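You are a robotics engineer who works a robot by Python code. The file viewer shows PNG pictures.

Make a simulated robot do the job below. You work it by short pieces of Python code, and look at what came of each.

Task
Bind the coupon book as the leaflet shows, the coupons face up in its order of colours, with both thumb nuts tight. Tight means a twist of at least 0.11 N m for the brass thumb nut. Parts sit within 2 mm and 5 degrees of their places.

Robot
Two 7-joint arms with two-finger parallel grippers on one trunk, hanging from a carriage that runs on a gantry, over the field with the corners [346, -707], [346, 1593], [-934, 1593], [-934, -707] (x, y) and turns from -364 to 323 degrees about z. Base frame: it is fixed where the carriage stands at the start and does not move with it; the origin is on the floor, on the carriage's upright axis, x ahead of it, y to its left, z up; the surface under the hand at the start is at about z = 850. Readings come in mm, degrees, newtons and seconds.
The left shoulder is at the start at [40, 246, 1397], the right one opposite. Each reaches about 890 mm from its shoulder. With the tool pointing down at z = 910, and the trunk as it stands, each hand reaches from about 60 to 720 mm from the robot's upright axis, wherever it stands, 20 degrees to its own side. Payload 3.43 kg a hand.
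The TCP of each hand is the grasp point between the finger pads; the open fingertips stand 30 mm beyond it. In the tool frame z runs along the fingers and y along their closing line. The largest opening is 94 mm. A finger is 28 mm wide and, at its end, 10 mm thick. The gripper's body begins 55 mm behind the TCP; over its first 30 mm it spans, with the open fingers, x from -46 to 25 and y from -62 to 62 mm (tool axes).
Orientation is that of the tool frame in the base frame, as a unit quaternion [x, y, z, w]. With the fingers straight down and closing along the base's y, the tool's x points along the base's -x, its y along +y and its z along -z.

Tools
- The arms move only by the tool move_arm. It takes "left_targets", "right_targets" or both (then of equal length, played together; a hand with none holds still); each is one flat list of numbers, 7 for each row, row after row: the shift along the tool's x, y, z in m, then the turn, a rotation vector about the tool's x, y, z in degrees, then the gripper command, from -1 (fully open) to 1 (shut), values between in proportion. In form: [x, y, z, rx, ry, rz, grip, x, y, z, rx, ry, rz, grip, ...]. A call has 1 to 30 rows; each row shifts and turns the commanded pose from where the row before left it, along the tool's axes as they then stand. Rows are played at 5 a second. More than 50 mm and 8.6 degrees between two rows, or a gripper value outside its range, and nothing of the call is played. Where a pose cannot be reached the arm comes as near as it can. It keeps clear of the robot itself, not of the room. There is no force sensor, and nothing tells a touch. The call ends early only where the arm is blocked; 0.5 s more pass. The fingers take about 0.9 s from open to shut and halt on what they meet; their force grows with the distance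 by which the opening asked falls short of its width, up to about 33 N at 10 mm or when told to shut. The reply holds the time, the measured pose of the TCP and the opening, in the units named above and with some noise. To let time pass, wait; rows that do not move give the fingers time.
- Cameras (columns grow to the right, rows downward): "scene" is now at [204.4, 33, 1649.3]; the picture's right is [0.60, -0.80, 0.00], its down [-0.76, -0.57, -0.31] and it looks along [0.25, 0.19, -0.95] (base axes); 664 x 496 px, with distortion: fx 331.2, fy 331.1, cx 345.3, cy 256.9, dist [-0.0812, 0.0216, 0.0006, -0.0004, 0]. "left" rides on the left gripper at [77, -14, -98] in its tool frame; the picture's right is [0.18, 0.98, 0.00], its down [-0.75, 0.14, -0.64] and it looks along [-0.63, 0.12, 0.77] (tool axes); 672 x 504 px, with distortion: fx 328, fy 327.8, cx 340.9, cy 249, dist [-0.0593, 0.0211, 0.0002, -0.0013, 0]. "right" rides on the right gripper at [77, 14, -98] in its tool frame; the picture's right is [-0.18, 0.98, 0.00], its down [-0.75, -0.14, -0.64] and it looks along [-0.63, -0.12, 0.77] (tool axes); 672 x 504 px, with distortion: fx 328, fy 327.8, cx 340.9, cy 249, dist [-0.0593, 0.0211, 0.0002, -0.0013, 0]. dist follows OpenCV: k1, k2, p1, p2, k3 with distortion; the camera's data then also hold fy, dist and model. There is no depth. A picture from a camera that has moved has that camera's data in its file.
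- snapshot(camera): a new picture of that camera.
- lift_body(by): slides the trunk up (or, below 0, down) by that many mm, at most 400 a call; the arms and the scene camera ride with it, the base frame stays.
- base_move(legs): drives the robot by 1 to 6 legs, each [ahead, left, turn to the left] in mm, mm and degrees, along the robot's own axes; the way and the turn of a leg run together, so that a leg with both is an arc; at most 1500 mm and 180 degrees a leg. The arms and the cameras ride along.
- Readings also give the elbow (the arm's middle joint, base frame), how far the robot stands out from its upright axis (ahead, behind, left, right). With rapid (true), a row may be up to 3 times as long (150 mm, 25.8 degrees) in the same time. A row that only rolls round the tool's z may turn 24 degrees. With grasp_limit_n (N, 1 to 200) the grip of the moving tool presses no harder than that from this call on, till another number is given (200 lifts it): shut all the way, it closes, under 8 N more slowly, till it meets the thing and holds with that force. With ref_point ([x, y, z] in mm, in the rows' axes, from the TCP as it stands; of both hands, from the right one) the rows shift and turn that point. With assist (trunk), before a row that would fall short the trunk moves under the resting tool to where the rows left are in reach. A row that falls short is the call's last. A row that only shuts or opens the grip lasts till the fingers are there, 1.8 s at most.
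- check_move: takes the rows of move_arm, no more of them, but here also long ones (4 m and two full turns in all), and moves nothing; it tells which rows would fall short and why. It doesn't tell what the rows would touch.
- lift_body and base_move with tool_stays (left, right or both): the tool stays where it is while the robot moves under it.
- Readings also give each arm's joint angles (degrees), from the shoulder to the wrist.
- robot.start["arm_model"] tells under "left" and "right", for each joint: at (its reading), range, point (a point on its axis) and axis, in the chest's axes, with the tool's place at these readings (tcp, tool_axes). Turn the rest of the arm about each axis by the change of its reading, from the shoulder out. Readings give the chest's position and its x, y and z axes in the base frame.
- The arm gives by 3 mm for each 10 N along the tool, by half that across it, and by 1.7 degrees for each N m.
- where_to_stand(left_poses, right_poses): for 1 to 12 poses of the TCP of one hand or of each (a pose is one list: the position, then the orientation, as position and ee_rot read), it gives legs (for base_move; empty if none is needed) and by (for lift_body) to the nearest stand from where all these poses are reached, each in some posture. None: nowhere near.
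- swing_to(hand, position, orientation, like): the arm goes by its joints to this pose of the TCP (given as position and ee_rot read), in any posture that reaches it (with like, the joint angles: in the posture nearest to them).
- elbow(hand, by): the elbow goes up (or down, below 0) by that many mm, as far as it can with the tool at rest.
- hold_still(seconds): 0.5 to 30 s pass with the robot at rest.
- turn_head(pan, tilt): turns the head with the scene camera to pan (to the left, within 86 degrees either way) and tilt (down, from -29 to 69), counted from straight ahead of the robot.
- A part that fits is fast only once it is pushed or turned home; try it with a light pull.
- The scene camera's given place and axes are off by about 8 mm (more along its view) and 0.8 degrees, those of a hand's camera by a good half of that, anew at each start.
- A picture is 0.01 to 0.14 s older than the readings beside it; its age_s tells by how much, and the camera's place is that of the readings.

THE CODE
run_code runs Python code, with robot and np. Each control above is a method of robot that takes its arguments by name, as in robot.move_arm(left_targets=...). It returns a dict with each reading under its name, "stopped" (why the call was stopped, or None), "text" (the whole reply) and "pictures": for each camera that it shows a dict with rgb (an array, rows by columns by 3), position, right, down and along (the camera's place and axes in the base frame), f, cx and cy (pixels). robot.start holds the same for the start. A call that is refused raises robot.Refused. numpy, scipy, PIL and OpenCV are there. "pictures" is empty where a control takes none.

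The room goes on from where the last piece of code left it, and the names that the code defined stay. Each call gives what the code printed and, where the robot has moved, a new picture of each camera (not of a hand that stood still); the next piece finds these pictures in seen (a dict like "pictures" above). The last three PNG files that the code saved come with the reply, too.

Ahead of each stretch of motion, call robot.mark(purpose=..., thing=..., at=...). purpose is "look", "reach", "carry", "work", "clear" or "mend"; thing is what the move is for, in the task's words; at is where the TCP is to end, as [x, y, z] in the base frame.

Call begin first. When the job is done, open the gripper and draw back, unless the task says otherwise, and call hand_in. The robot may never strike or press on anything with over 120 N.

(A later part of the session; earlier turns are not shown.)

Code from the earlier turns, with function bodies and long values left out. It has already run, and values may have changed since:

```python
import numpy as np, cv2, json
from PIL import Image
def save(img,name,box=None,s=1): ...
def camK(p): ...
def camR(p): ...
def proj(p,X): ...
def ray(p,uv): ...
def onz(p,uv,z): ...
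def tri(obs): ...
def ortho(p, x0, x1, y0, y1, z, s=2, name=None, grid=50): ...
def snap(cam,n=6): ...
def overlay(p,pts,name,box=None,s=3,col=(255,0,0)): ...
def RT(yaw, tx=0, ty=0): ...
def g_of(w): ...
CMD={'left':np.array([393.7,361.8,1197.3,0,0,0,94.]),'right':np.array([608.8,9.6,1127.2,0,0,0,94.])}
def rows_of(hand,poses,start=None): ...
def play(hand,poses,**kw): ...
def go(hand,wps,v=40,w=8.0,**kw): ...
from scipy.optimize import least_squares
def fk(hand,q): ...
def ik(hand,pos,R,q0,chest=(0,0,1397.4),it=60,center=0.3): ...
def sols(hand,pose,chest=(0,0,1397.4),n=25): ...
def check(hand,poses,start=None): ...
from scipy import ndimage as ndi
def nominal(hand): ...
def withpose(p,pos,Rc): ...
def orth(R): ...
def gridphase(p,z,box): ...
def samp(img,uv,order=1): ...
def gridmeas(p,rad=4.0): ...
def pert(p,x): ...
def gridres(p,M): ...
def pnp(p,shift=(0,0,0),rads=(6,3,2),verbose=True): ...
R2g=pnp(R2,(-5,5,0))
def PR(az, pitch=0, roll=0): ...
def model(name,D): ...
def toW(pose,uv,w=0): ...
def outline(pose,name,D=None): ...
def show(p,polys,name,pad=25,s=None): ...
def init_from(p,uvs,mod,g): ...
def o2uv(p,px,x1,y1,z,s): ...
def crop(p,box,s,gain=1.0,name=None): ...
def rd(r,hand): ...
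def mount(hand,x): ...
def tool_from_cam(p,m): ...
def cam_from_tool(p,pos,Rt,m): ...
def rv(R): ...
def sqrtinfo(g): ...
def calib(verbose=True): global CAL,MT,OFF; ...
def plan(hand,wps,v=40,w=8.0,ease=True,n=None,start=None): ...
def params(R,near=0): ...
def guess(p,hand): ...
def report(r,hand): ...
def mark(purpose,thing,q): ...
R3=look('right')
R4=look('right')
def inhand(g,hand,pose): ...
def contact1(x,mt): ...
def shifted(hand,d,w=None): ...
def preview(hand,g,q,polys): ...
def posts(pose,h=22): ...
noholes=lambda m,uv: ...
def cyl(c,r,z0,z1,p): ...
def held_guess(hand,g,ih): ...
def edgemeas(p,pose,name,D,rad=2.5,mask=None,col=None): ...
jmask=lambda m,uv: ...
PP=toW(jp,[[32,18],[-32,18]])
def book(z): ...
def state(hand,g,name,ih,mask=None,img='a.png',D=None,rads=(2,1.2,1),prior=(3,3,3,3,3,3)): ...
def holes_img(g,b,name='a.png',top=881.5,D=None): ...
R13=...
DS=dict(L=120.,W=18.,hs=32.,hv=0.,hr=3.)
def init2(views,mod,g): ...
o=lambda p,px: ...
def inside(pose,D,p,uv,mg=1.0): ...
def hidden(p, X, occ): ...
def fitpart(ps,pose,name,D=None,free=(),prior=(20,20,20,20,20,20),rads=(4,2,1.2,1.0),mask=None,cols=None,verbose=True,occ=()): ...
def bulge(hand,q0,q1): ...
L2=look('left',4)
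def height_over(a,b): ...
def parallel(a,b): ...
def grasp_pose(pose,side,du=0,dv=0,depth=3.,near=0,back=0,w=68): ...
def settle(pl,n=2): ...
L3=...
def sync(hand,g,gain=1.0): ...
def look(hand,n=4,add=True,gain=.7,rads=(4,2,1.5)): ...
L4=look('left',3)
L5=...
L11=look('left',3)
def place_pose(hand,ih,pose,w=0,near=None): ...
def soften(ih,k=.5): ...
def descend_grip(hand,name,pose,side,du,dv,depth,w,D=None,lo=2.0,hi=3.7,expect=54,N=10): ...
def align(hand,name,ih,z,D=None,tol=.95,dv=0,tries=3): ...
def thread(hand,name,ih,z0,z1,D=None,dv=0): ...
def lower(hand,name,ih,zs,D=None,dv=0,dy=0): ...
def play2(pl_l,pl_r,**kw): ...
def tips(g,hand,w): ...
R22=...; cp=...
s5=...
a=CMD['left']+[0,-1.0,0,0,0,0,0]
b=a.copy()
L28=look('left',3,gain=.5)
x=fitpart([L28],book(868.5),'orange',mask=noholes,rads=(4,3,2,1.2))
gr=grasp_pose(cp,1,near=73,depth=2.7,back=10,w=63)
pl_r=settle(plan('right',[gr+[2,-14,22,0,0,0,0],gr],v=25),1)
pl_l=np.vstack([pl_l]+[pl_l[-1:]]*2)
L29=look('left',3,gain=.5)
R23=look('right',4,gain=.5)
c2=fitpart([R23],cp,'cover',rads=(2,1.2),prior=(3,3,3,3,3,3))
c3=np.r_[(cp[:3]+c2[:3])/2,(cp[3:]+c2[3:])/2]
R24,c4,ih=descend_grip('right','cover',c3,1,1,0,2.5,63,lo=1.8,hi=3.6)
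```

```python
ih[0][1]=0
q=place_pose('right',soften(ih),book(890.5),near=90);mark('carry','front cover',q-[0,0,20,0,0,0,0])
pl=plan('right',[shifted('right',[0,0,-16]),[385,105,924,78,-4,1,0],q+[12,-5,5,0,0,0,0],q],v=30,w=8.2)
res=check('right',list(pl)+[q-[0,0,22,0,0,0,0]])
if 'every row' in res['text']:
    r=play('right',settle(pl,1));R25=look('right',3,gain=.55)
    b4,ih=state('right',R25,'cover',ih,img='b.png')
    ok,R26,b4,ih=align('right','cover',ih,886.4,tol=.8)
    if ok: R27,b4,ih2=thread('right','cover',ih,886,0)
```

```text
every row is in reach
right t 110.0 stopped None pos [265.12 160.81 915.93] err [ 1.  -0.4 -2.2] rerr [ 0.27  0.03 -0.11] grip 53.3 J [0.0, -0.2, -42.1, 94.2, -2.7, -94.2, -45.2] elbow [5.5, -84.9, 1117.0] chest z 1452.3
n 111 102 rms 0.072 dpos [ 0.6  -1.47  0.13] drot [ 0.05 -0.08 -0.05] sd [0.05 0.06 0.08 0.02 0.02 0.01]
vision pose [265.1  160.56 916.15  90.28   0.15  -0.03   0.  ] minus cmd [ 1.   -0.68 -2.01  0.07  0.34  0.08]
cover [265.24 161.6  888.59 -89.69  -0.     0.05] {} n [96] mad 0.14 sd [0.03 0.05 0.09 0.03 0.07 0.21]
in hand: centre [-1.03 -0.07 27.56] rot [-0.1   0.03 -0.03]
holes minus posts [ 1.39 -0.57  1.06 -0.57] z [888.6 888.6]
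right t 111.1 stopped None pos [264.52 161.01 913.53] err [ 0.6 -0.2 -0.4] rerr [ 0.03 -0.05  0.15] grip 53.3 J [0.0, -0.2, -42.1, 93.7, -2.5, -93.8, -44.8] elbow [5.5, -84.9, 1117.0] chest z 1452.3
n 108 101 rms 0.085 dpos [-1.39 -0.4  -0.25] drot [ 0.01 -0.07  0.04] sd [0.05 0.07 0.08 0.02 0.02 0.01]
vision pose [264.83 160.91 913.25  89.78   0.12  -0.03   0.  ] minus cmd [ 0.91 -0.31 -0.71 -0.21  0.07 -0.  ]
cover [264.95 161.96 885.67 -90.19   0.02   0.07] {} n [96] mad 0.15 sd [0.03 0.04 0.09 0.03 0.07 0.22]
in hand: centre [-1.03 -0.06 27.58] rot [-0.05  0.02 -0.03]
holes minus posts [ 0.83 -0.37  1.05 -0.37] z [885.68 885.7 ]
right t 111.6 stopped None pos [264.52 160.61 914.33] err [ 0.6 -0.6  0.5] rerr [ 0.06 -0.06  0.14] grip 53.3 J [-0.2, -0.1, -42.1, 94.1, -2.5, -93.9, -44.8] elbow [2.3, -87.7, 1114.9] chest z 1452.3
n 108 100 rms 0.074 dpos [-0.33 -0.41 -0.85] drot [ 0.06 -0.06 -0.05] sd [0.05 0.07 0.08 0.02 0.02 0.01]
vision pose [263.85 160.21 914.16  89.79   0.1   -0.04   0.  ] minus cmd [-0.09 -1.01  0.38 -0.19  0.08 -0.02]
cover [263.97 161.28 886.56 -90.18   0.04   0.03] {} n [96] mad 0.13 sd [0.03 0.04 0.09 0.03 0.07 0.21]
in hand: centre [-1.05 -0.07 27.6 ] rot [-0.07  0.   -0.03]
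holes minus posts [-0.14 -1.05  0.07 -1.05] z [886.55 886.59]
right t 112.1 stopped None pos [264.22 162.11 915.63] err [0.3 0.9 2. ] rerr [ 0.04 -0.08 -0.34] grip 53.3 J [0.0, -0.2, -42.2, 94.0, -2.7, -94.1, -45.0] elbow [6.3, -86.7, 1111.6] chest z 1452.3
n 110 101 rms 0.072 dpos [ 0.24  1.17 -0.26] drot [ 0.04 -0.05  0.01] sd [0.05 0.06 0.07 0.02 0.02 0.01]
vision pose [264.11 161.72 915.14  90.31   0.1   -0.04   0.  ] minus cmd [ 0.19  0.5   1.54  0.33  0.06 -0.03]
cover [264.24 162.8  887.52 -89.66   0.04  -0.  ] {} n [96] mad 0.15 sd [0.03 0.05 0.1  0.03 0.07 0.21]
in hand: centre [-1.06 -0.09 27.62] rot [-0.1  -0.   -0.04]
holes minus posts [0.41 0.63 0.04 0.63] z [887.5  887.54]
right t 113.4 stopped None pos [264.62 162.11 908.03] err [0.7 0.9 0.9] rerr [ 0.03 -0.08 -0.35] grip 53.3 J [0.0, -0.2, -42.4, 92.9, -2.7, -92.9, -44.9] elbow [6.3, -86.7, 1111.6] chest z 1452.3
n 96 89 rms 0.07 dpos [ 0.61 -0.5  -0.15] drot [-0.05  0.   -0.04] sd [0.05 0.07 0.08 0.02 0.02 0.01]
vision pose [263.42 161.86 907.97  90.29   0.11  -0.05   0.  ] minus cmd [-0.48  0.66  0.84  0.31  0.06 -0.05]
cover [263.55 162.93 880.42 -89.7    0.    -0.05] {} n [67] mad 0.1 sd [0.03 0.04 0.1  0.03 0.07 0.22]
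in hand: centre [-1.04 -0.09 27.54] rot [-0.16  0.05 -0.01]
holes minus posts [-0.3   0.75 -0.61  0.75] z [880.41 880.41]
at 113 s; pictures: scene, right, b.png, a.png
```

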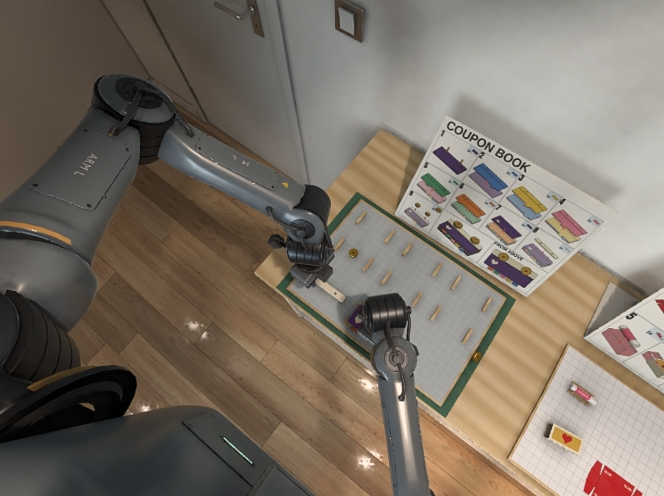

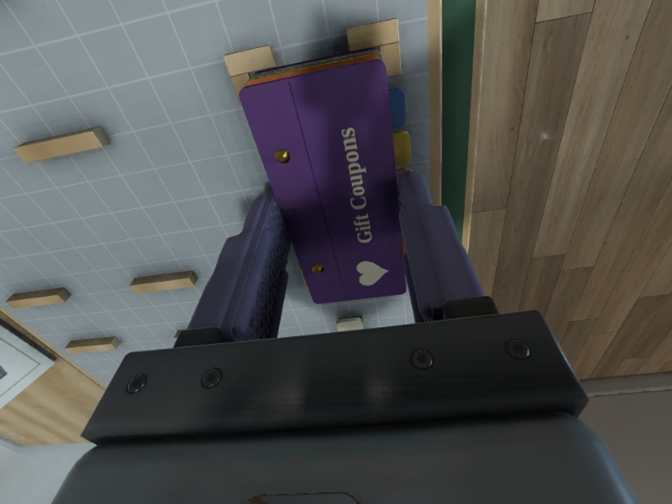

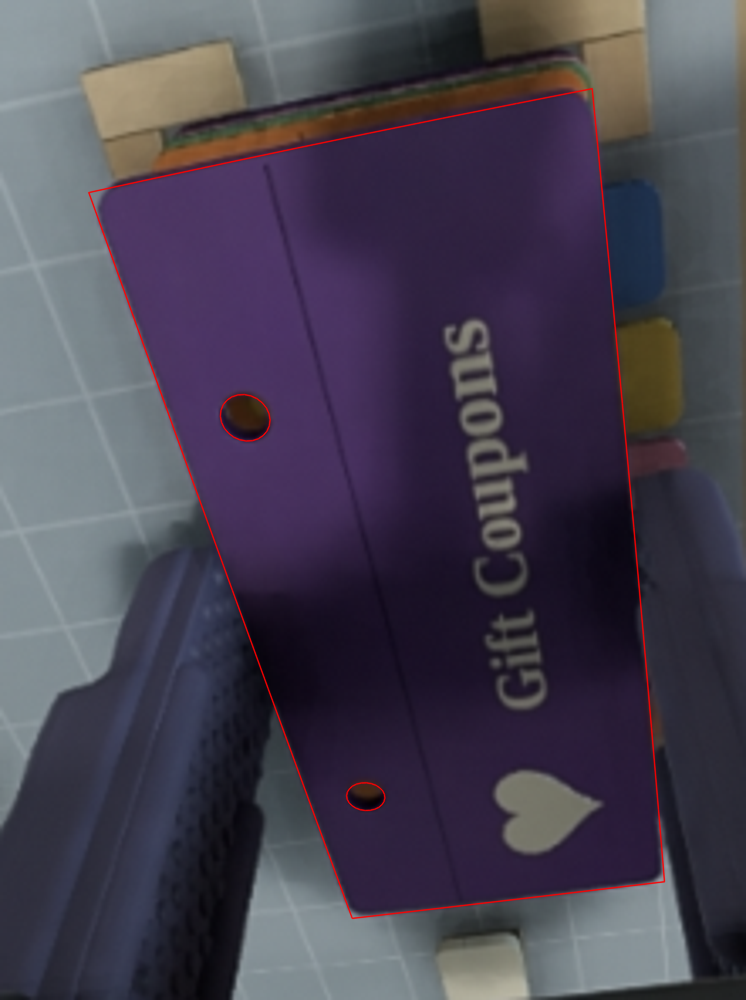

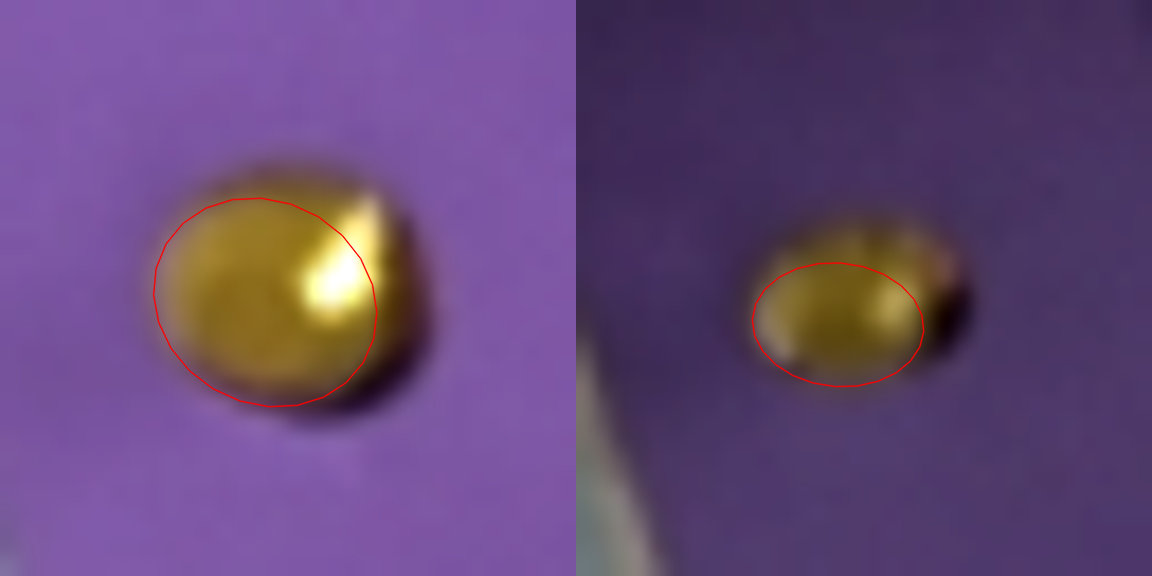

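```python
R28,b4=lower('right','cover',ih,(877.5,875,872.5,871.2,871.2),dy=0)
crop(R3,(95,205,160,255),16,1.5,'a.png');crop(R13,(340,2,400,66),14,1.2,'b.png');crop(L4,(125,35,215,120),11,1.0,'c.png')
```

```text
right t 114.5 stopped None pos [263.72 160.81 901.23] err [-0.2 -0.4  2.4] rerr [0.03 0.08 0.22] grip 53.6 J [0.0, 0.1, -42.4, 92.0, -2.5, -91.8, -44.5] elbow [6.0, -87.1, 1113.5] chest z 1452.4
n 88 80 rms 0.064 dpos [-1.65 -0.16 -0.38] drot [ 0.11 -0.04  0.02] sd [0.05 0.07 0.08 0.02 0.01 0.01]
vision pose [263.62 160.34 901.44  89.8    0.22  -0.02   0.  ] minus cmd [-0.28 -0.87  2.61 -0.18  0.17 -0.02]
cover [263.67 161.34 874.45 -90.23  -0.05   1.11] {} n [70] mad 0.07 sd [0.03 0.04 0.09 0.03 0.07 0.21]
in hand: centre [-0.99  0.06 26.98] rot [0.89 0.07 0.02]
holes minus posts [-0.48 -1.   -0.21 -1.  ] z [874.83 874.77]
at 114 s; pictures: scene, right, a.png, b.png, c.png
```

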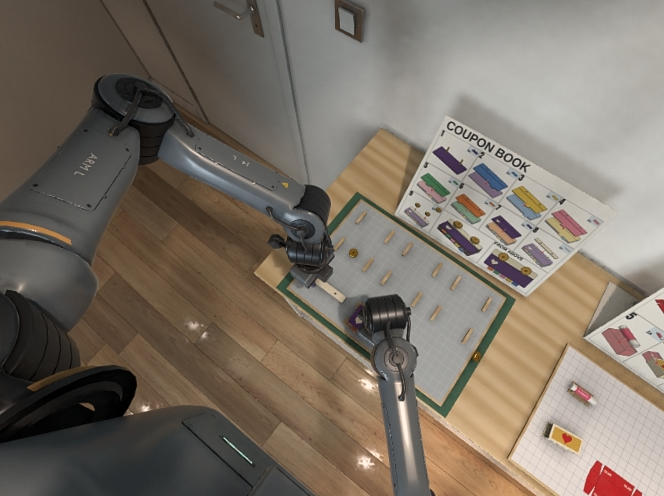

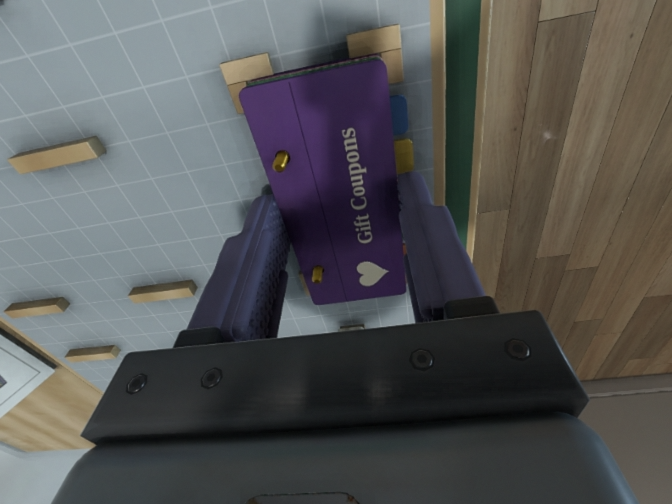

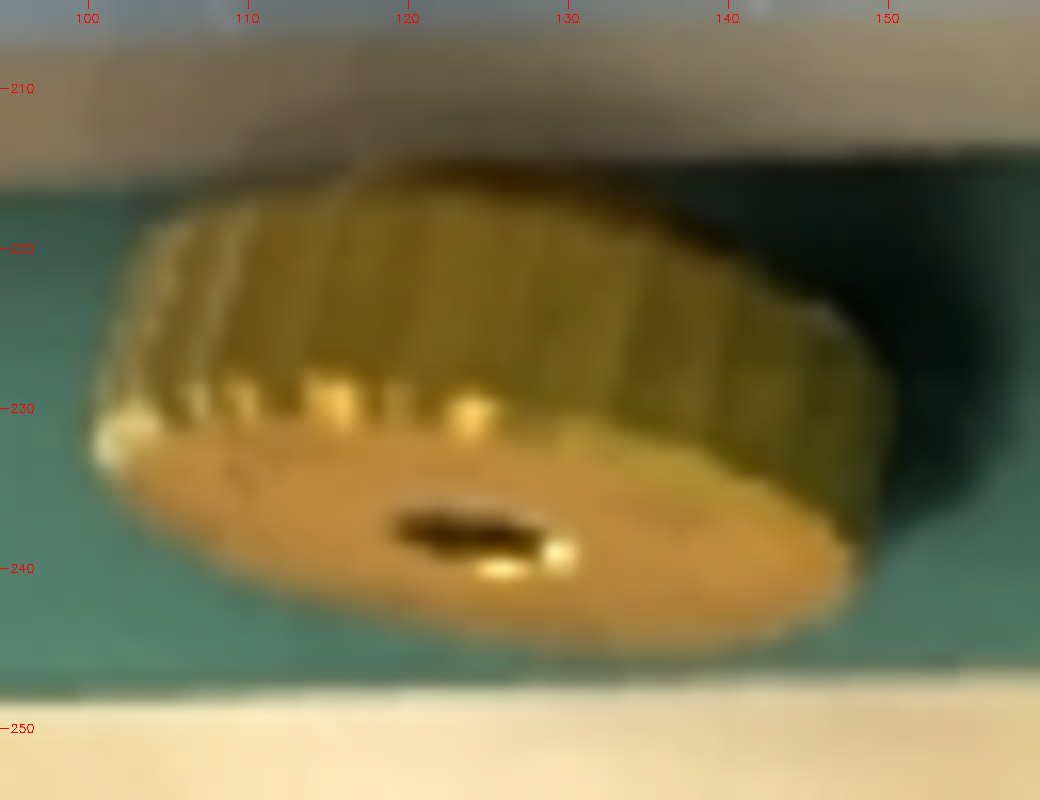

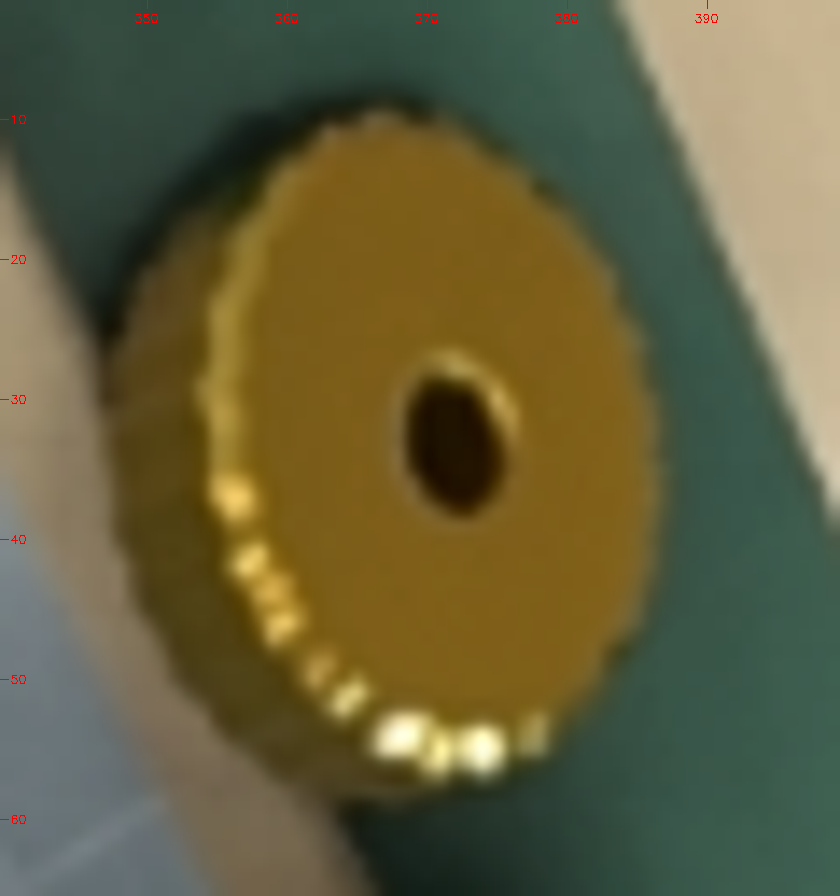

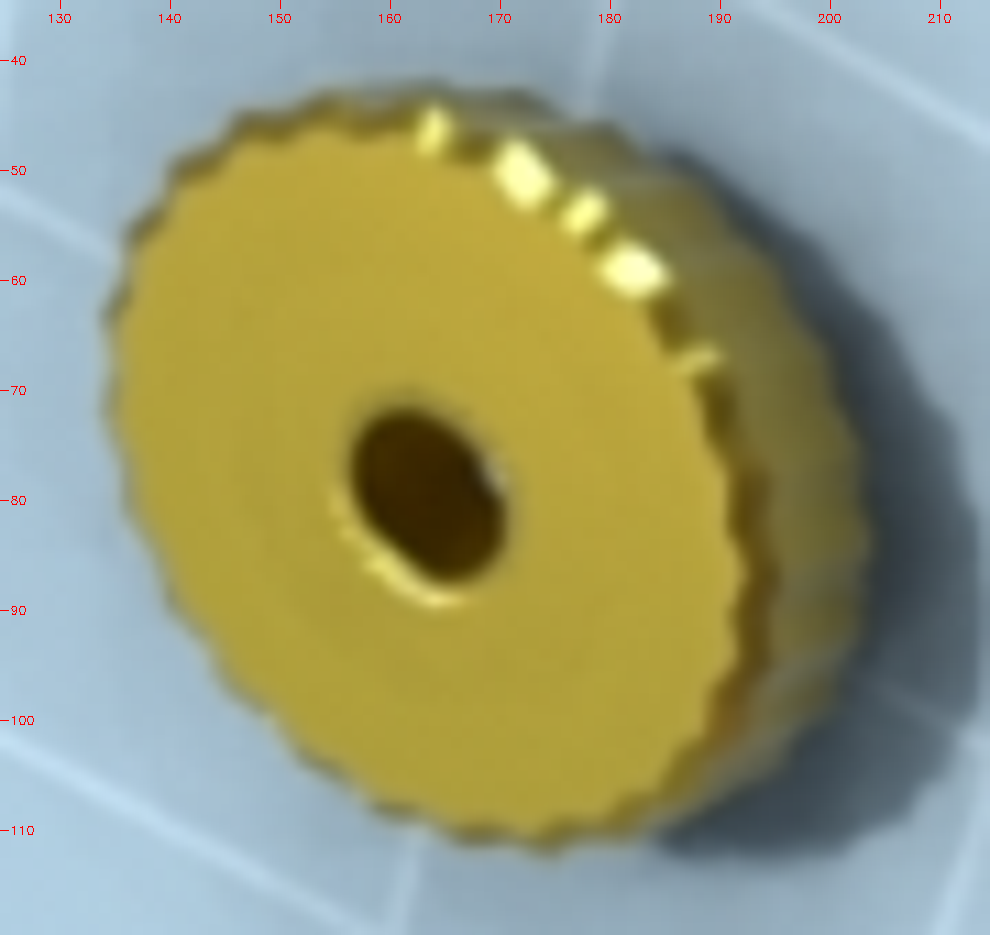

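```python
CMD['right'][2]-=1.3
a=CMD['right']+[0.15,.75,0,0,0,0,0]
r=play('right',[a,a]);R29=look('right',3,gain=.5)
b4,_=state('right',R29,'cover',ih,mask=noholes,img=None)
```

```text
right t 114.9 stopped None pos [263.62 160.91 901.03] err [-0.3 -0.6  2.2] rerr [-0.06  0.09  0.13] grip 53.4 J [0.0, 0.1, -42.5, 92.0, -2.5, -91.8, -44.4] elbow [6.0, -87.1, 1113.5] chest z 1452.3
n 86 78 rms 0.065 dpos [-1.57 -0.22 -0.4 ] drot [ 0.1  -0.04  0.03] sd [0.05 0.07 0.08 0.02 0.02 0.01]
vision pose [263.56 160.44 901.3   89.78   0.24   0.     0.  ] minus cmd [-0.35 -1.08  2.46 -0.11  0.11  0.01]
cover [263.72 161.44 874.36 -90.25  -0.03   1.36] {} n [69] mad 0.09 sd [0.03 0.04 0.09 0.03 0.07 0.22]
in hand: centre [-1.   -0.04 26.94] rot [1.11 0.03 0.03]
holes minus posts [-0.44 -0.91 -0.15 -0.91] z [874.8  874.77]
at 115 s; pictures: scene
```

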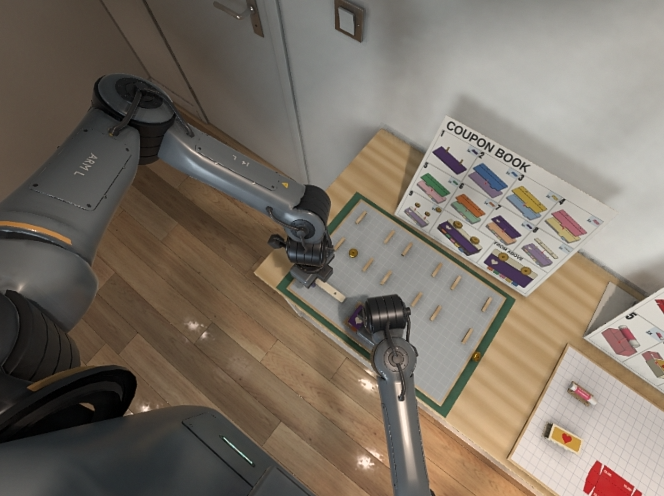

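```python
CMD['right'][2]-=1.23
a=CMD['right']+[0,0,3.2,0,0,0,0]
r=play('right',[a,a]);R30=look('right',3,gain=1)
b4,ih=state('right',R30,'cover',ih,mask=noholes,img=None);holes_img(R30,b4,top=882)
```

```text
right t 115.4 stopped None pos [262.12 160.61 901.43] err [-1.6 -0.4 -0.6] rerr [-0.19  0.    0.08] grip 53.4 J [0.0, 0.0, -42.5, 92.1, -2.5, -92.0, -44.4] elbow [4.9, -90.1, 1112.1] chest z 1452.2
n 89 81 rms 0.065 dpos [ 1.18 -0.31  0.57] drot [ 0.1  -0.03  0.01] sd [0.05 0.07 0.08 0.02 0.01 0.01]
vision pose [263.15 161.18 902.07  89.8    0.16  -0.02   0.  ] minus cmd [-0.58  0.2   0.04 -0.04 -0.03 -0.01]
cover [263.29 162.18 875.18 -90.24  -0.03   1.3 ] {} n [66] mad 0.08 sd [0.03 0.04 0.08 0.03 0.07 0.22]
in hand: centre [-1.   -0.06 26.89] rot [1.14 0.05 0.04]
holes minus posts [-0.86 -0.16 -0.58 -0.16] z [875.61 875.57]
at 115 s; pictures: scene, a.png
```

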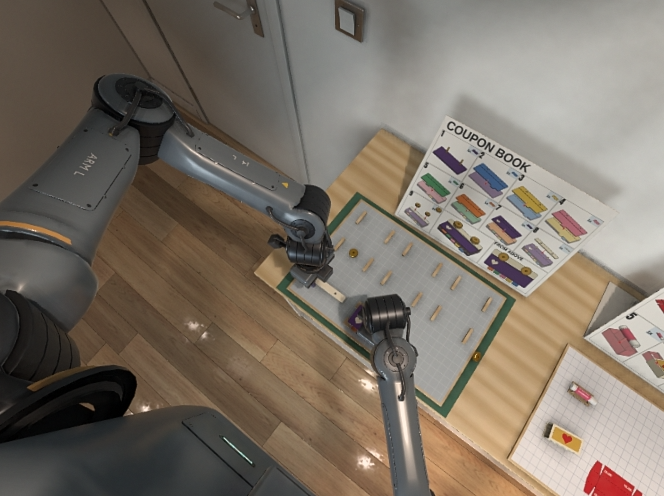

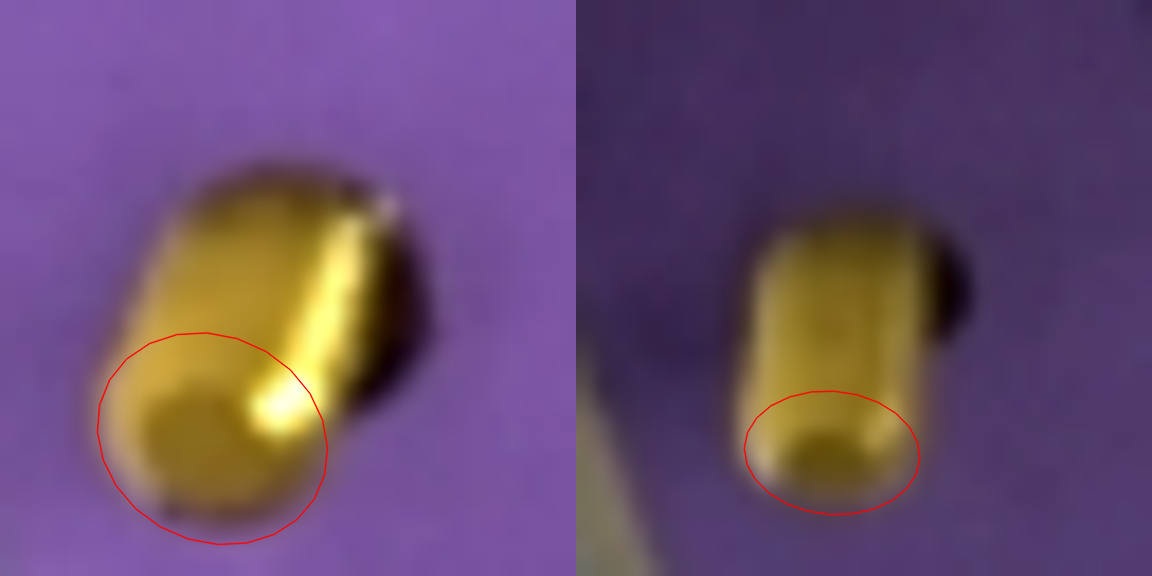

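```python
a=CMD['right']+[.55,.05,0,0.15,0,0,0]
r=play('right',[a,a+[0,0,-.7,0,0,0,0],a+[0,0,-1.6,0,0,0,0],a+[0,0,-2.8,0,0,0,0],a+[0,0,-3.6,0,0,0,0]]);R31=look('right',3,gain=0)
b4,_=state('right',R31,'cover',ih,mask=noholes,img=None)
```

```text
right t 116.6 stopped None pos [264.12 161.41 900.13] err [0.4 0.2 1.7] rerr [-0.16 -0.14  0.19] grip 53.4 J [0.1, -0.2, -42.2, 91.5, -2.6, -91.6, -44.6] elbow [5.5, -84.3, 1114.8] chest z 1452.3
n 83 76 rms 0.06 dpos [ 0.31 -0.14 -0.22] drot [ 0.06 -0.01 -0.02] sd [0.05 0.07 0.08 0.02 0.02 0.01]
vision pose [264.7  161.12 900.02  89.78   0.1   -0.06   0.  ] minus cmd [ 0.99 -0.11  1.54 -0.17 -0.07 -0.04]
cover [264.82 162.19 873.04 -90.23   0.06   1.23] {} n [69] mad 0.08 sd [0.04 0.04 0.11 0.04 0.08 0.21]
in hand: centre [-1.04 -0.08 26.98] rot [ 1.13 -0.    0.01]
holes minus posts [ 0.67 -0.16  0.95 -0.16] z [873.39 873.46]
at 117 s; pictures: scene
```

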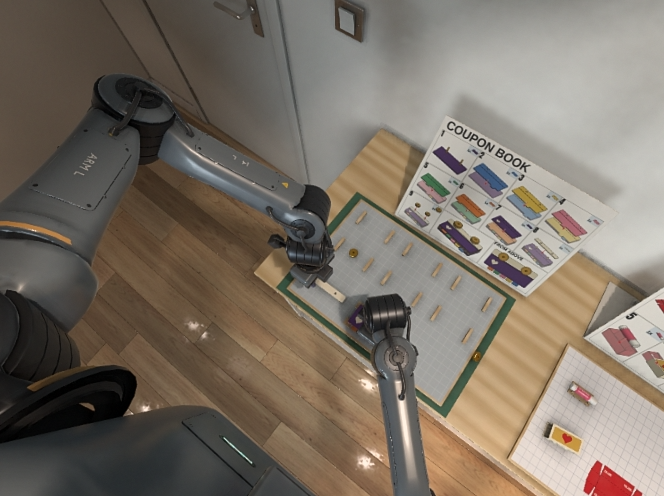

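```python
mark('clear','front cover',CMD['right']+[0,0,35,0,0,0,0])
a=CMD['right']+[-.45,0,.3,0,0,0,0];b=a.copy();b[6]=68
r=play('right',[a,a,b,b+[0,0,8,0,0,0,0],b+[0,0,20,0,0,0,0],b+[0,0,28,0,0,0,0]])
R32=look('right',3,gain=.5)
x=fitpart([R32],book(871),'cover',mask=noholes,rads=(3,2,1.2))
show(R32,outline(x,'cover')+cyl(PP[0],2.5,871,882,R32)+cyl(PP[1],2.5,871,882,R32),'a.png')
```

```text
right t 118.4 stopped None pos [263.82 162.31 927.73] err [0.6 1.1 1. ] rerr [-0.49  0.18  0.27] grip 68.2 J [0.0, -0.5, -42.1, 95.8, -2.9, -96.5, -44.5] elbow [4.6, -85.5, 1112.0] chest z 1452.3
n 138 130 rms 0.078 dpos [-0.39  0.15 -0.67] drot [-0.03  0.    0.01] sd [0.04 0.07 0.06 0.02 0.01 0.01]
vision pose [263.22 161.74 927.9   89.8   -0.28   0.22  68.  ] minus cmd [-0.03  0.51  1.12 -0.15 -0.45  0.24]
cover [263.6  162.61 871.   -90.19  -0.31   0.22] {} n [78] mad 0.08 sd [0.03 0.04 0.12 0.04 0.1  0.27]
at 118 s; pictures: scene, right, a.png
```

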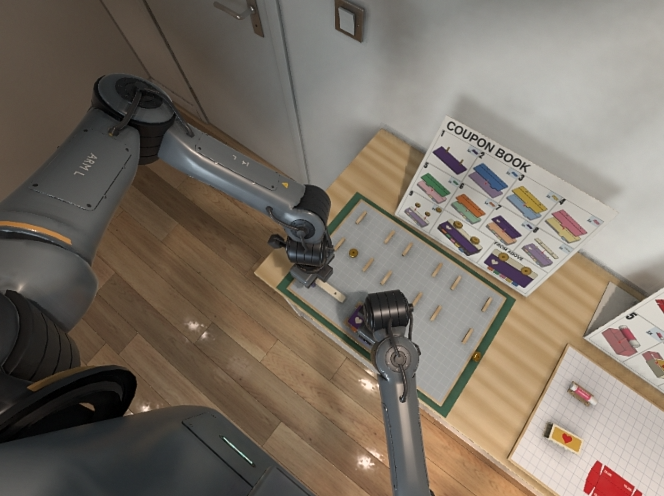

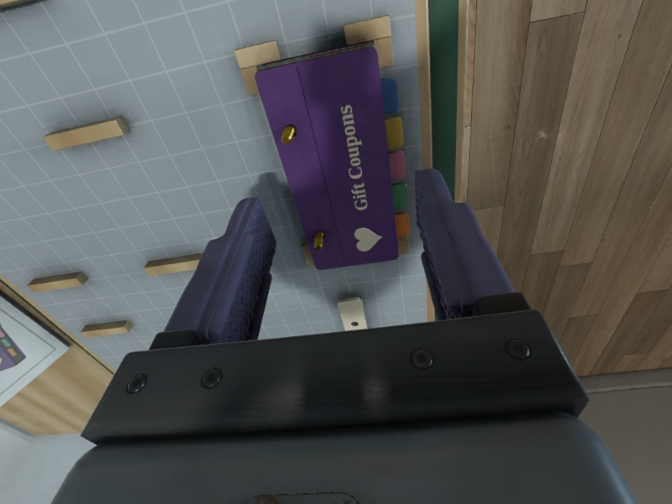

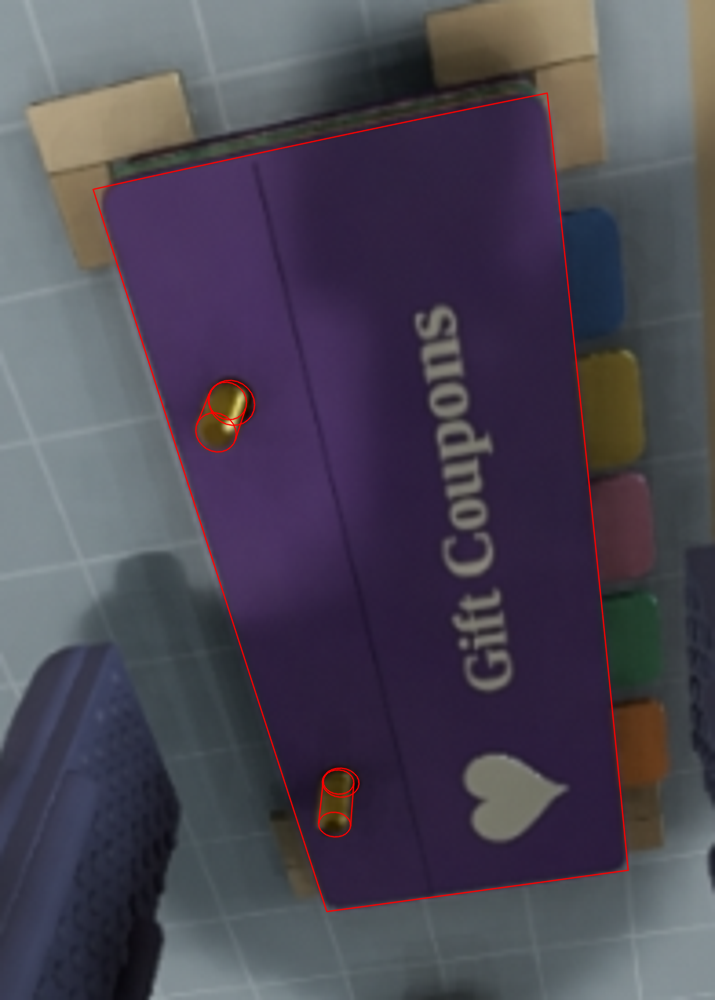

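```python
def nut_axes(x):
    n=np.array([np.tan(np.radians(x[3])),np.tan(np.radians(x[4])),1.]);n/=np.linalg.norm(n)
    a=np.cross([0,1,0],n);a/=np.linalg.norm(a);return a,np.cross(n,a),n
def nut_rims(x,r,h,m=48,ch=.5):
    a,b,n=nut_axes(x);t=np.linspace(0,2*np.pi,m,endpoint=False)[:,None];c=np.cos(t)*a+np.sin(t)*b
    return [x[:3]+(r-ch)*c,x[:3]-ch*n+r*c,x[:3]-(h-ch)*n+r*c,x[:3]-h*n+(r-ch)*c]
def brass(p):
    if 'br' not in p:
        f=p['rgb'].astype(float)+6;p['br']=ndi.gaussian_filter((f[...,0]-f[...,2])/(f[...,0]+f[...,2]),.4)
    return p['br']
def nut_edges(p,x,r,h,rad=3,ok=None):
    uv=proj(p,np.vstack(nut_rims(x,r,h)));c=uv.mean(0);out=[];B=brass(p)
    for th in np.linspace(0,2*np.pi,60,endpoint=False):
        n=np.array([np.cos(th),np.sin(th)]);d=uv@n;k=d>d.max()-.05;q=uv[k].mean(0)
        t=np.arange(-rad-2,rad+2,.2);s=q+t[:,None]*n
        if s.min()<1 or s[:,0].max()>670 or s[:,1].max()>340: continue
        if ok is not None and not ok(q): continue
        pr=samp(B,s,3);gr=-ndi.gaussian_filter1d(pr,2.5,order=1,mode='nearest')*5;j=np.argmax(gr[8:-8])+8
        if gr[j]<.05 or j in(8,len(t)-9): continue
        o=t[j]+.2*.5*(gr[j-1]-gr[j+1])/(gr[j-1]-2*gr[j]+gr[j+1]);out.append(np.r_[n,(q+o*n)@n])
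    return np.array(out)
def fitnut(views,x0,r=12.,h=8.,free=False,prior=(9,9,9,30,30),rads=(4,2,1.5),wh=.25):
    x0=np.array(x0,float);x=np.r_[x0,r,h]
    for rad in rads:
        E=[nut_edges(v[0],x,x[5],x[6],rad,v[2] if len(v)>2 else None) for v in views]
        def f(x,raw=False):
            P_=np.vstack(nut_rims(x,x[5],x[6]));res=[]
            for v,e in zip(views,E):
                if len(e): res.append(((proj(v[0],P_)@e[:,:2].T).max(0)-e[:,2])/.6)
                if v[1] is not None: res.append((proj(v[0],x[:3]-.4*nut_axes(x)[2])[0]-v[1])/wh)
            return np.r_[np.concatenate(res),(x[:5]-x0)/prior,(x[5:]-[r,h])/(3 if free else .01)]
        s=least_squares(f,x,loss='soft_l1');x=s.x
    print('nut',x,'n',[len(e) for e in E],'mad',np.median(np.abs(s.fun)).round(2),'sd',np.sqrt(np.diag(np.linalg.inv(s.jac.T@s.jac))))
    return x
def holec(p,uv0,rad=9):
    u,v=np.round(uv0).astype(int);y0=max(v-rad,0);w=p['rgb'][y0:v+rad+1,u-rad:u+rad+1].astype(float)[...,:2].mean(2)
    lo=np.percentile(w,3);hi=np.percentile(w,70);m=np.clip((hi*.75+lo*.25-w)/((hi-lo)*.5),0,1)
    lab,_=ndi.label(m>0);k=lab[np.unravel_index(np.argmin(ndi.gaussian_filter(w,1)),w.shape)];m=m*(lab==k)
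    c=ndi.center_of_mass(m);return np.array([u-rad+c[1],y0+c[0]])
def nut_polys(x,r=12,h=8):
    R_=nut_rims(x,r,h);a,b,n=nut_axes(x);t=np.linspace(0,2*np.pi,25)[:,None]
    return [np.vstack([R_[i],R_[i][:1]]) for i in(1,2)]+[x[:3]+2.7*(np.cos(t)*a+np.sin(t)*b)]
X1=np.array([394.8,317.7,862])
V1=[(g,holec(g,proj(g,X1)[0],8)) for g in(L2,L3,L4,L5,L29)]
n1=fitnut(V1,[394.8,317.7,862,0,0],free=True)
V2=[(R3,np.array([124.5,238.2])),(R13,np.array([372,33.])),(R4,None),(R22,None),(R2g,None,lambda q:q[0]<216)]
X2,e=tri([(v[0],v[1]) for v in V2[:2]]);print(X2,e)
n2=fitnut(V2,np.r_[X2,0,-30],r=n1[5],h=n1[6])
ims=[]
for g in(R3,R13,R22,R4):
    uv=proj(g,n2[:3])[0].astype(int);y0=max(uv[1]-40,0);overlay(g,nut_polys(n2,*n2[5:]),'a.png',(uv[0]-40,y0,uv[0]+40,y0+80),7);ims.append(np.array(Image.open('a.png')))
Image.fromarray(np.vstack([np.hstack(ims[:2]),np.hstack(ims[2:])])).save('a.png')
```

```text
nut [393.47 319.11 865.86   2.26  -2.89  11.61   9.4 ] n [54, 57, 57, 60, 60] mad 0.39 sd [0.08 0.08 0.14 0.56 0.55 0.03 0.15]
[362.39 -89.2  859.83] [0.11347881850771199, 0.11731261183993766]
nut [362.94 -89.5  859.84   1.26 -42.88  11.61   9.4 ] n [55, 55, 59, 29, 32] mad 0.62 sd [0.08 0.06 0.1  0.64 0.55 0.01 0.01]
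at 118 s; pictures: a.png
```

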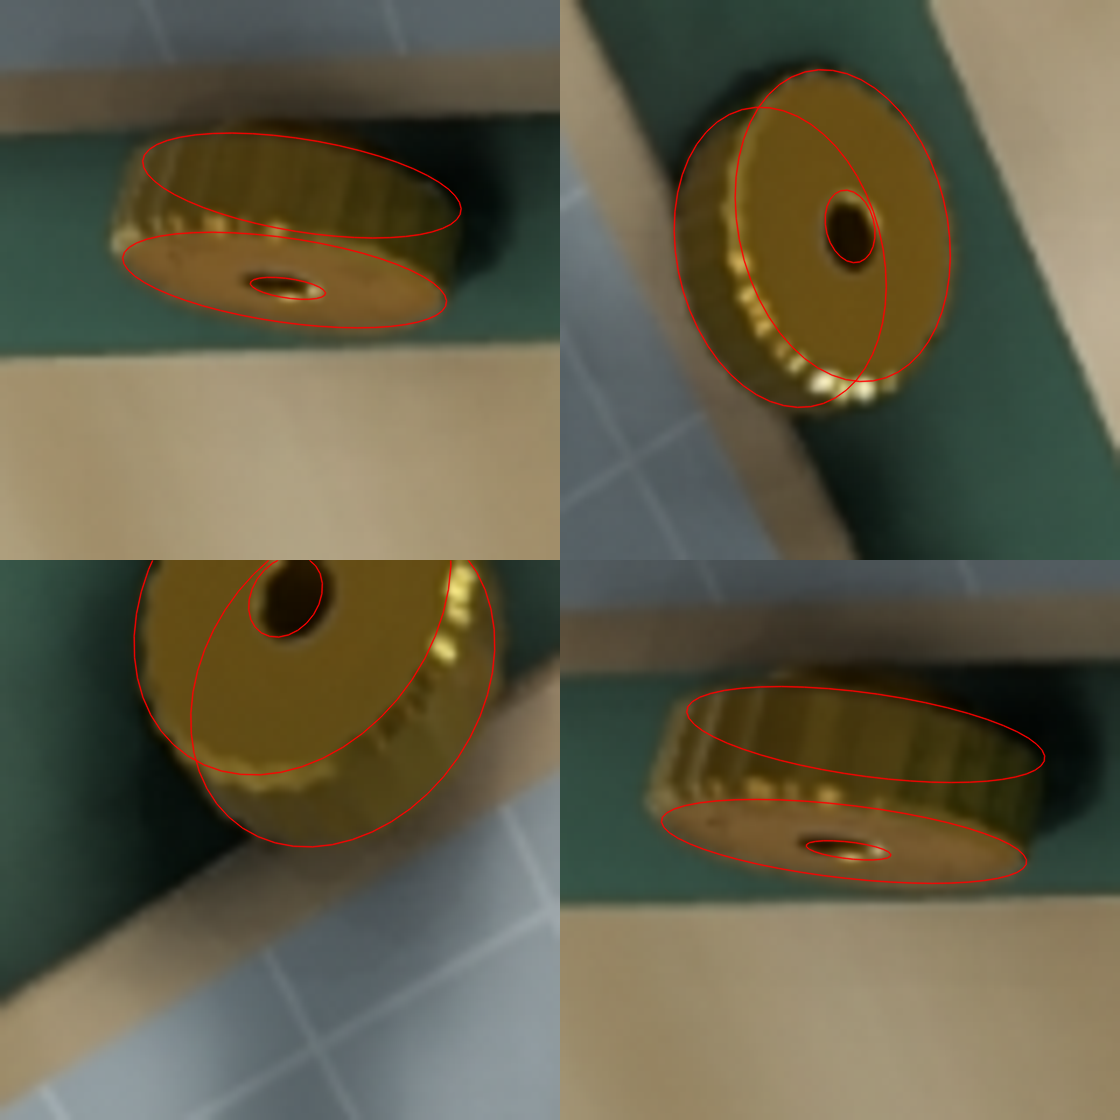

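```python
n1=fitnut(V1,n1[:5],r=11.9,h=8.5,prior=(9,9,9,.1,.1),free=True) if False else fitnut(V1,np.r_[n1[:3],0,0],r=11.9,h=8.5,prior=(9,9,9,.1,.1),free=True)
n2=fitnut(V2,n2[:5],r=11.9,h=8.5,free=True,wh=.6)
def nut_grasp(x,yaw,depth,back=0,w=40,dx=0):
    n=nut_axes(x)[2];xt=RT(yaw)[:,0];xt=xt-n*(xt@n);xt/=np.linalg.norm(xt);R=np.c_[xt,np.cross(-n,xt),-n]
    return np.r_[x[:3]+n*(30-depth+back)+xt*dx,params(R,yaw),w]
g0=nut_grasp(n2,-90,4.5,back=25);print(g0)
pl_r=plan('right',[[290,90,950,55,0,0,68],[345,-60,960,-50,0,22,40],g0],v=40,w=8.3);print(len(pl_r))
check('right',list(pl_r)+[nut_grasp(n2,-90,4.5)])
crop(L29,(485,210,540,265),16,1.3,'a.png');crop(L11,(395,280,435,325),16,1.6,'b.png')
```

```text
nut [393.29 319.35 865.53   0.03  -0.05  11.7    8.67] n [54, 55, 57, 60, 60] mad 0.38 sd [0.07 0.07 0.16 0.1  0.11 0.04 0.17]
nut [362.83 -88.73 859.47   3.74 -40.59  12.3    7.8 ] n [57, 60, 56, 34, 33] mad 0.69 sd [0.08 0.14 0.12 0.92 0.9  0.06 0.29]
[ 365.34 -121.54  897.77  -91.38    4.07   40.46   40.  ]
24
right hand would fall short: row 7, 8, 9, 10, 11, 12, 13, 14, 15, 16, 17, 18, 19, 20, 21, 22, 23, 24 (row 7: the arm would meet the robot's body; short by 8.0 mm and 5.0 degrees; another posture of the arm reaches the last pose; with assist the robot looks for a place from which the rows are in reach)
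at 118 s; pictures: scene, a.png, b.png
```

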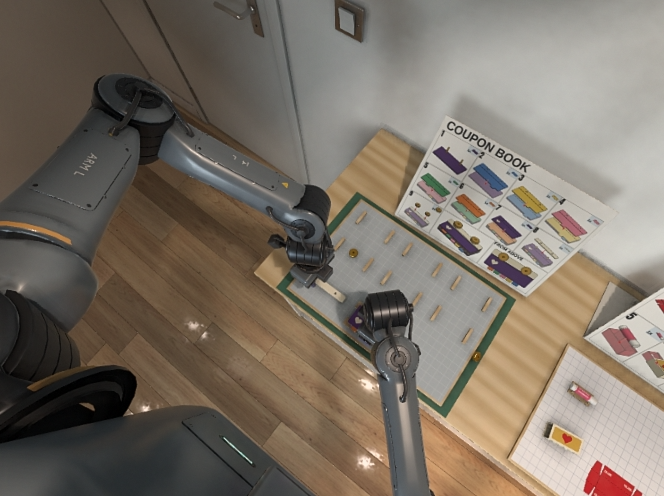

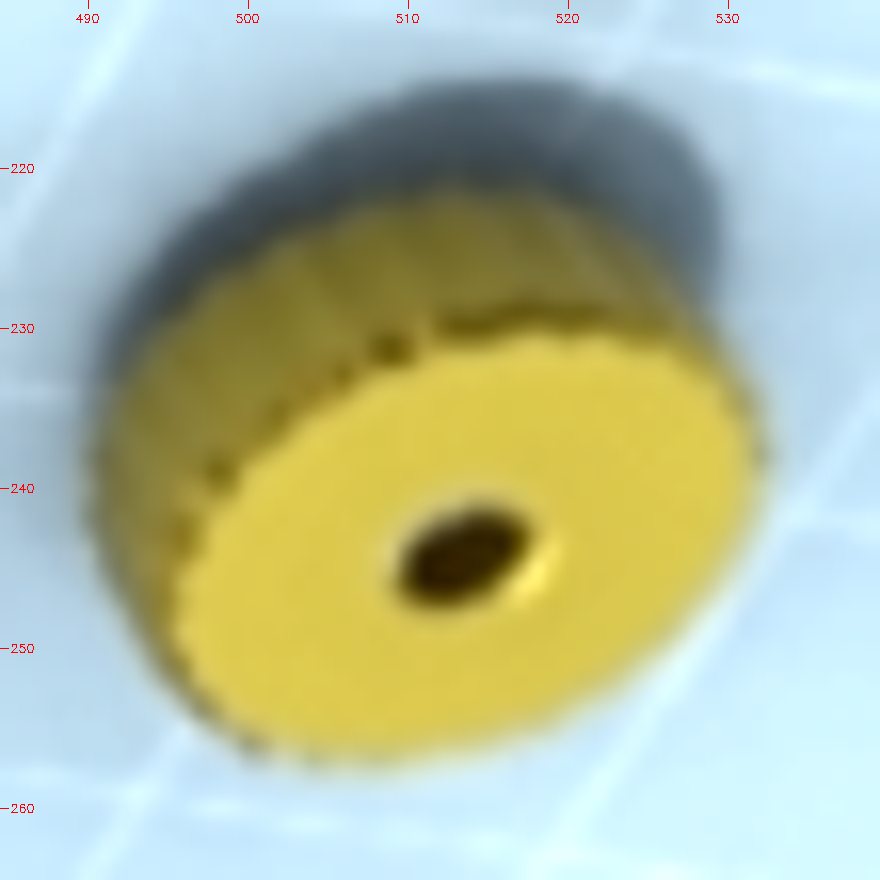

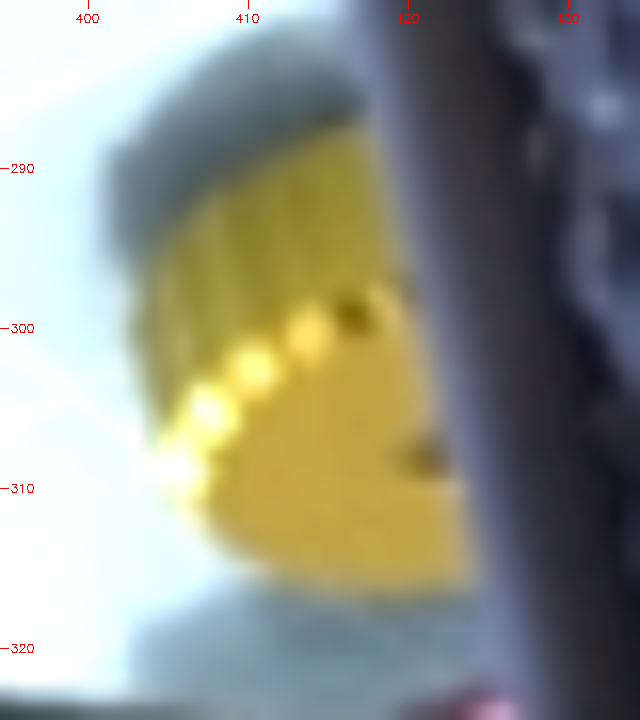

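```python
def lin(hand,wps,n): return plan(hand,wps,n=n,ease=False)
for wps in ([[300,90,945,88,0,0,68],[370,-60,950,60,0,0,40],[375,-100,935,-60,0,25,40],g0],
            [[330,110,940,75,0,0,68],[400,0,940,0,0,0,40],[385,-90,930,-70,0,25,40],g0],
            [[320,90,940,88,0,0,68],[390,-60,940,30,-15,0,40],g0]):
    check('right',list(lin('right',wps,28))+[nut_grasp(n2,-90,4.5)])
print('turning at the post')
for lo,hi in((-100,200),(-60,190),(0,190)):
    check('right',[[282,130,912,y,0,0,68] for y in list(np.linspace(90,hi,6))+list(np.linspace(hi,lo,14))+list(np.linspace(lo,hi,10))])
for lo,hi in((-330,-10),(-300,-30)):
    check('left',[[282,330,925,-90,0,0,32]]+[[282,300,912,y,0,0,32] for y in list(np.linspace(-90,hi,5))+list(np.linspace(hi,lo,14))+list(np.linspace(lo,hi,10))])
```

```text
right hand would fall short: row 13, 14, 15, 16, 17, 18, 19, 20, 21, 22, 23, 24, 25, 26, 27, 28 (row 13: the arm would meet the robot's body; short by 1.0 mm and 4.0 degrees; another posture of the arm reaches the last pose; with assist the robot looks for a place from which the rows are in reach)
every row is in reach
right hand would fall short: row 16, 17, 18, 19, 20, 21, 22, 23, 24, 25, 26, 27, 28 (row 16: the arm would meet the robot's body; short by 5.0 mm and 7.0 degrees; another posture of the arm reaches the last pose; with assist the robot looks for a place from which the rows are in reach)
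turning at the post
every row is in reach
every row is in reach
every row is in reach
every row is in reach
every row is in reach
at 118 s; pictures: scene
```

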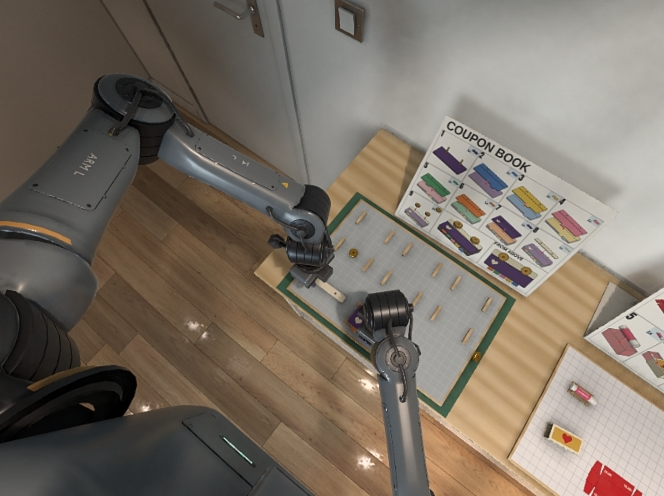

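```python
s5=fitpart([L29],s5,'strip',DS,rads=(2,1.2),prior=(3,3,.2,3,.1,.1))
mark('reach','binding strip',grasp_pose(s5,-1,near=-90))
gl=grasp_pose(s5,-1,near=-90,depth=2.5,back=10,w=32)
pl_r=plan('right',[[330,110,938,72,0,0,68],[398,0,936,0,0,0,40],[385,-88,926,-68,1,24,40],g0],v=40,w=8.3);print(len(pl_r))
pl_l=plan('left',[gl],v=10)
pl_l=np.vstack([[CMD['left']]]*(len(pl_r)-len(pl_l))+[pl_l])
r=play2(pl_l,pl_r)
L30=look('left',3,gain=.5);R33=look('right',4,gain=.5,add=False)
s6=fitpart([L30],s5,'strip',DS,rads=(2,1.2),prior=(3,3,.2,3,.1,.1));inhand(L30,'left',s6);
```

```text
strip [276.18 322.27 864.92 -89.74   0.01   0.06] {} n [92] mad 0.08 sd [0.02 0.09 0.15 0.04 0.08 0.1 ]
25
every row is in reach
left t 124.2 stopped None pos [275.82 323.31 901.83] err [-0.3  1.  -0.6] rerr [-0.02 -0.1   0.1 ] grip 32.3 J [66.2, 36.9, -114.3, 102.6, -54.9, -26.5, 61.2] elbow [236.2, 565.9, 1325.6] chest z 1451.9
right t 124.2 stopped None pos [ 366.72 -120.39  897.43] err [ 1.4  1.2 -0.3] rerr [ 0.25 -0.22  0.19] grip 44.4 J [19.2, -8.8, 29.3, 68.0, 60.3, -111.7, 7.2] elbow [116.4, -67.3, 1141.5] chest z 1451.9
n 114 100 rms 0.088 dpos [0.05 0.09 0.29] drot [-0.04  0.04 -0.01] sd [0.04 0.05 0.05 0.02 0.01 0.01]
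vision pose [274.45 323.22 901.19 -89.88  -0.13  -0.18  32.  ] minus cmd [-1.69  0.96 -1.22 -0.14 -0.07 -0.2 ]
n 105 105 rms 0.027 dpos [ 0.04  0.44 -1.1 ] drot [-0.09  0.03  0.09] sd [0.07 0.09 0.05 0.03 0.02 0.01]
vision pose [ 367.76 -120.45  897.42  -91.53    4.38   40.43   40.  ] minus cmd [ 2.43  1.1  -0.35 -0.15  0.3  -0.04]
strip [276.14 322.34 865.09 -89.71   0.06   0.08] {} n [92] mad 0.11 sd [0.02 0.05 0.12 0.03 0.09 0.1 ]
in hand: centre [-0.77  1.61 36.11] rot [ 0.05  0.24 -0.18]
at 124 s; pictures: scene, right, left
```

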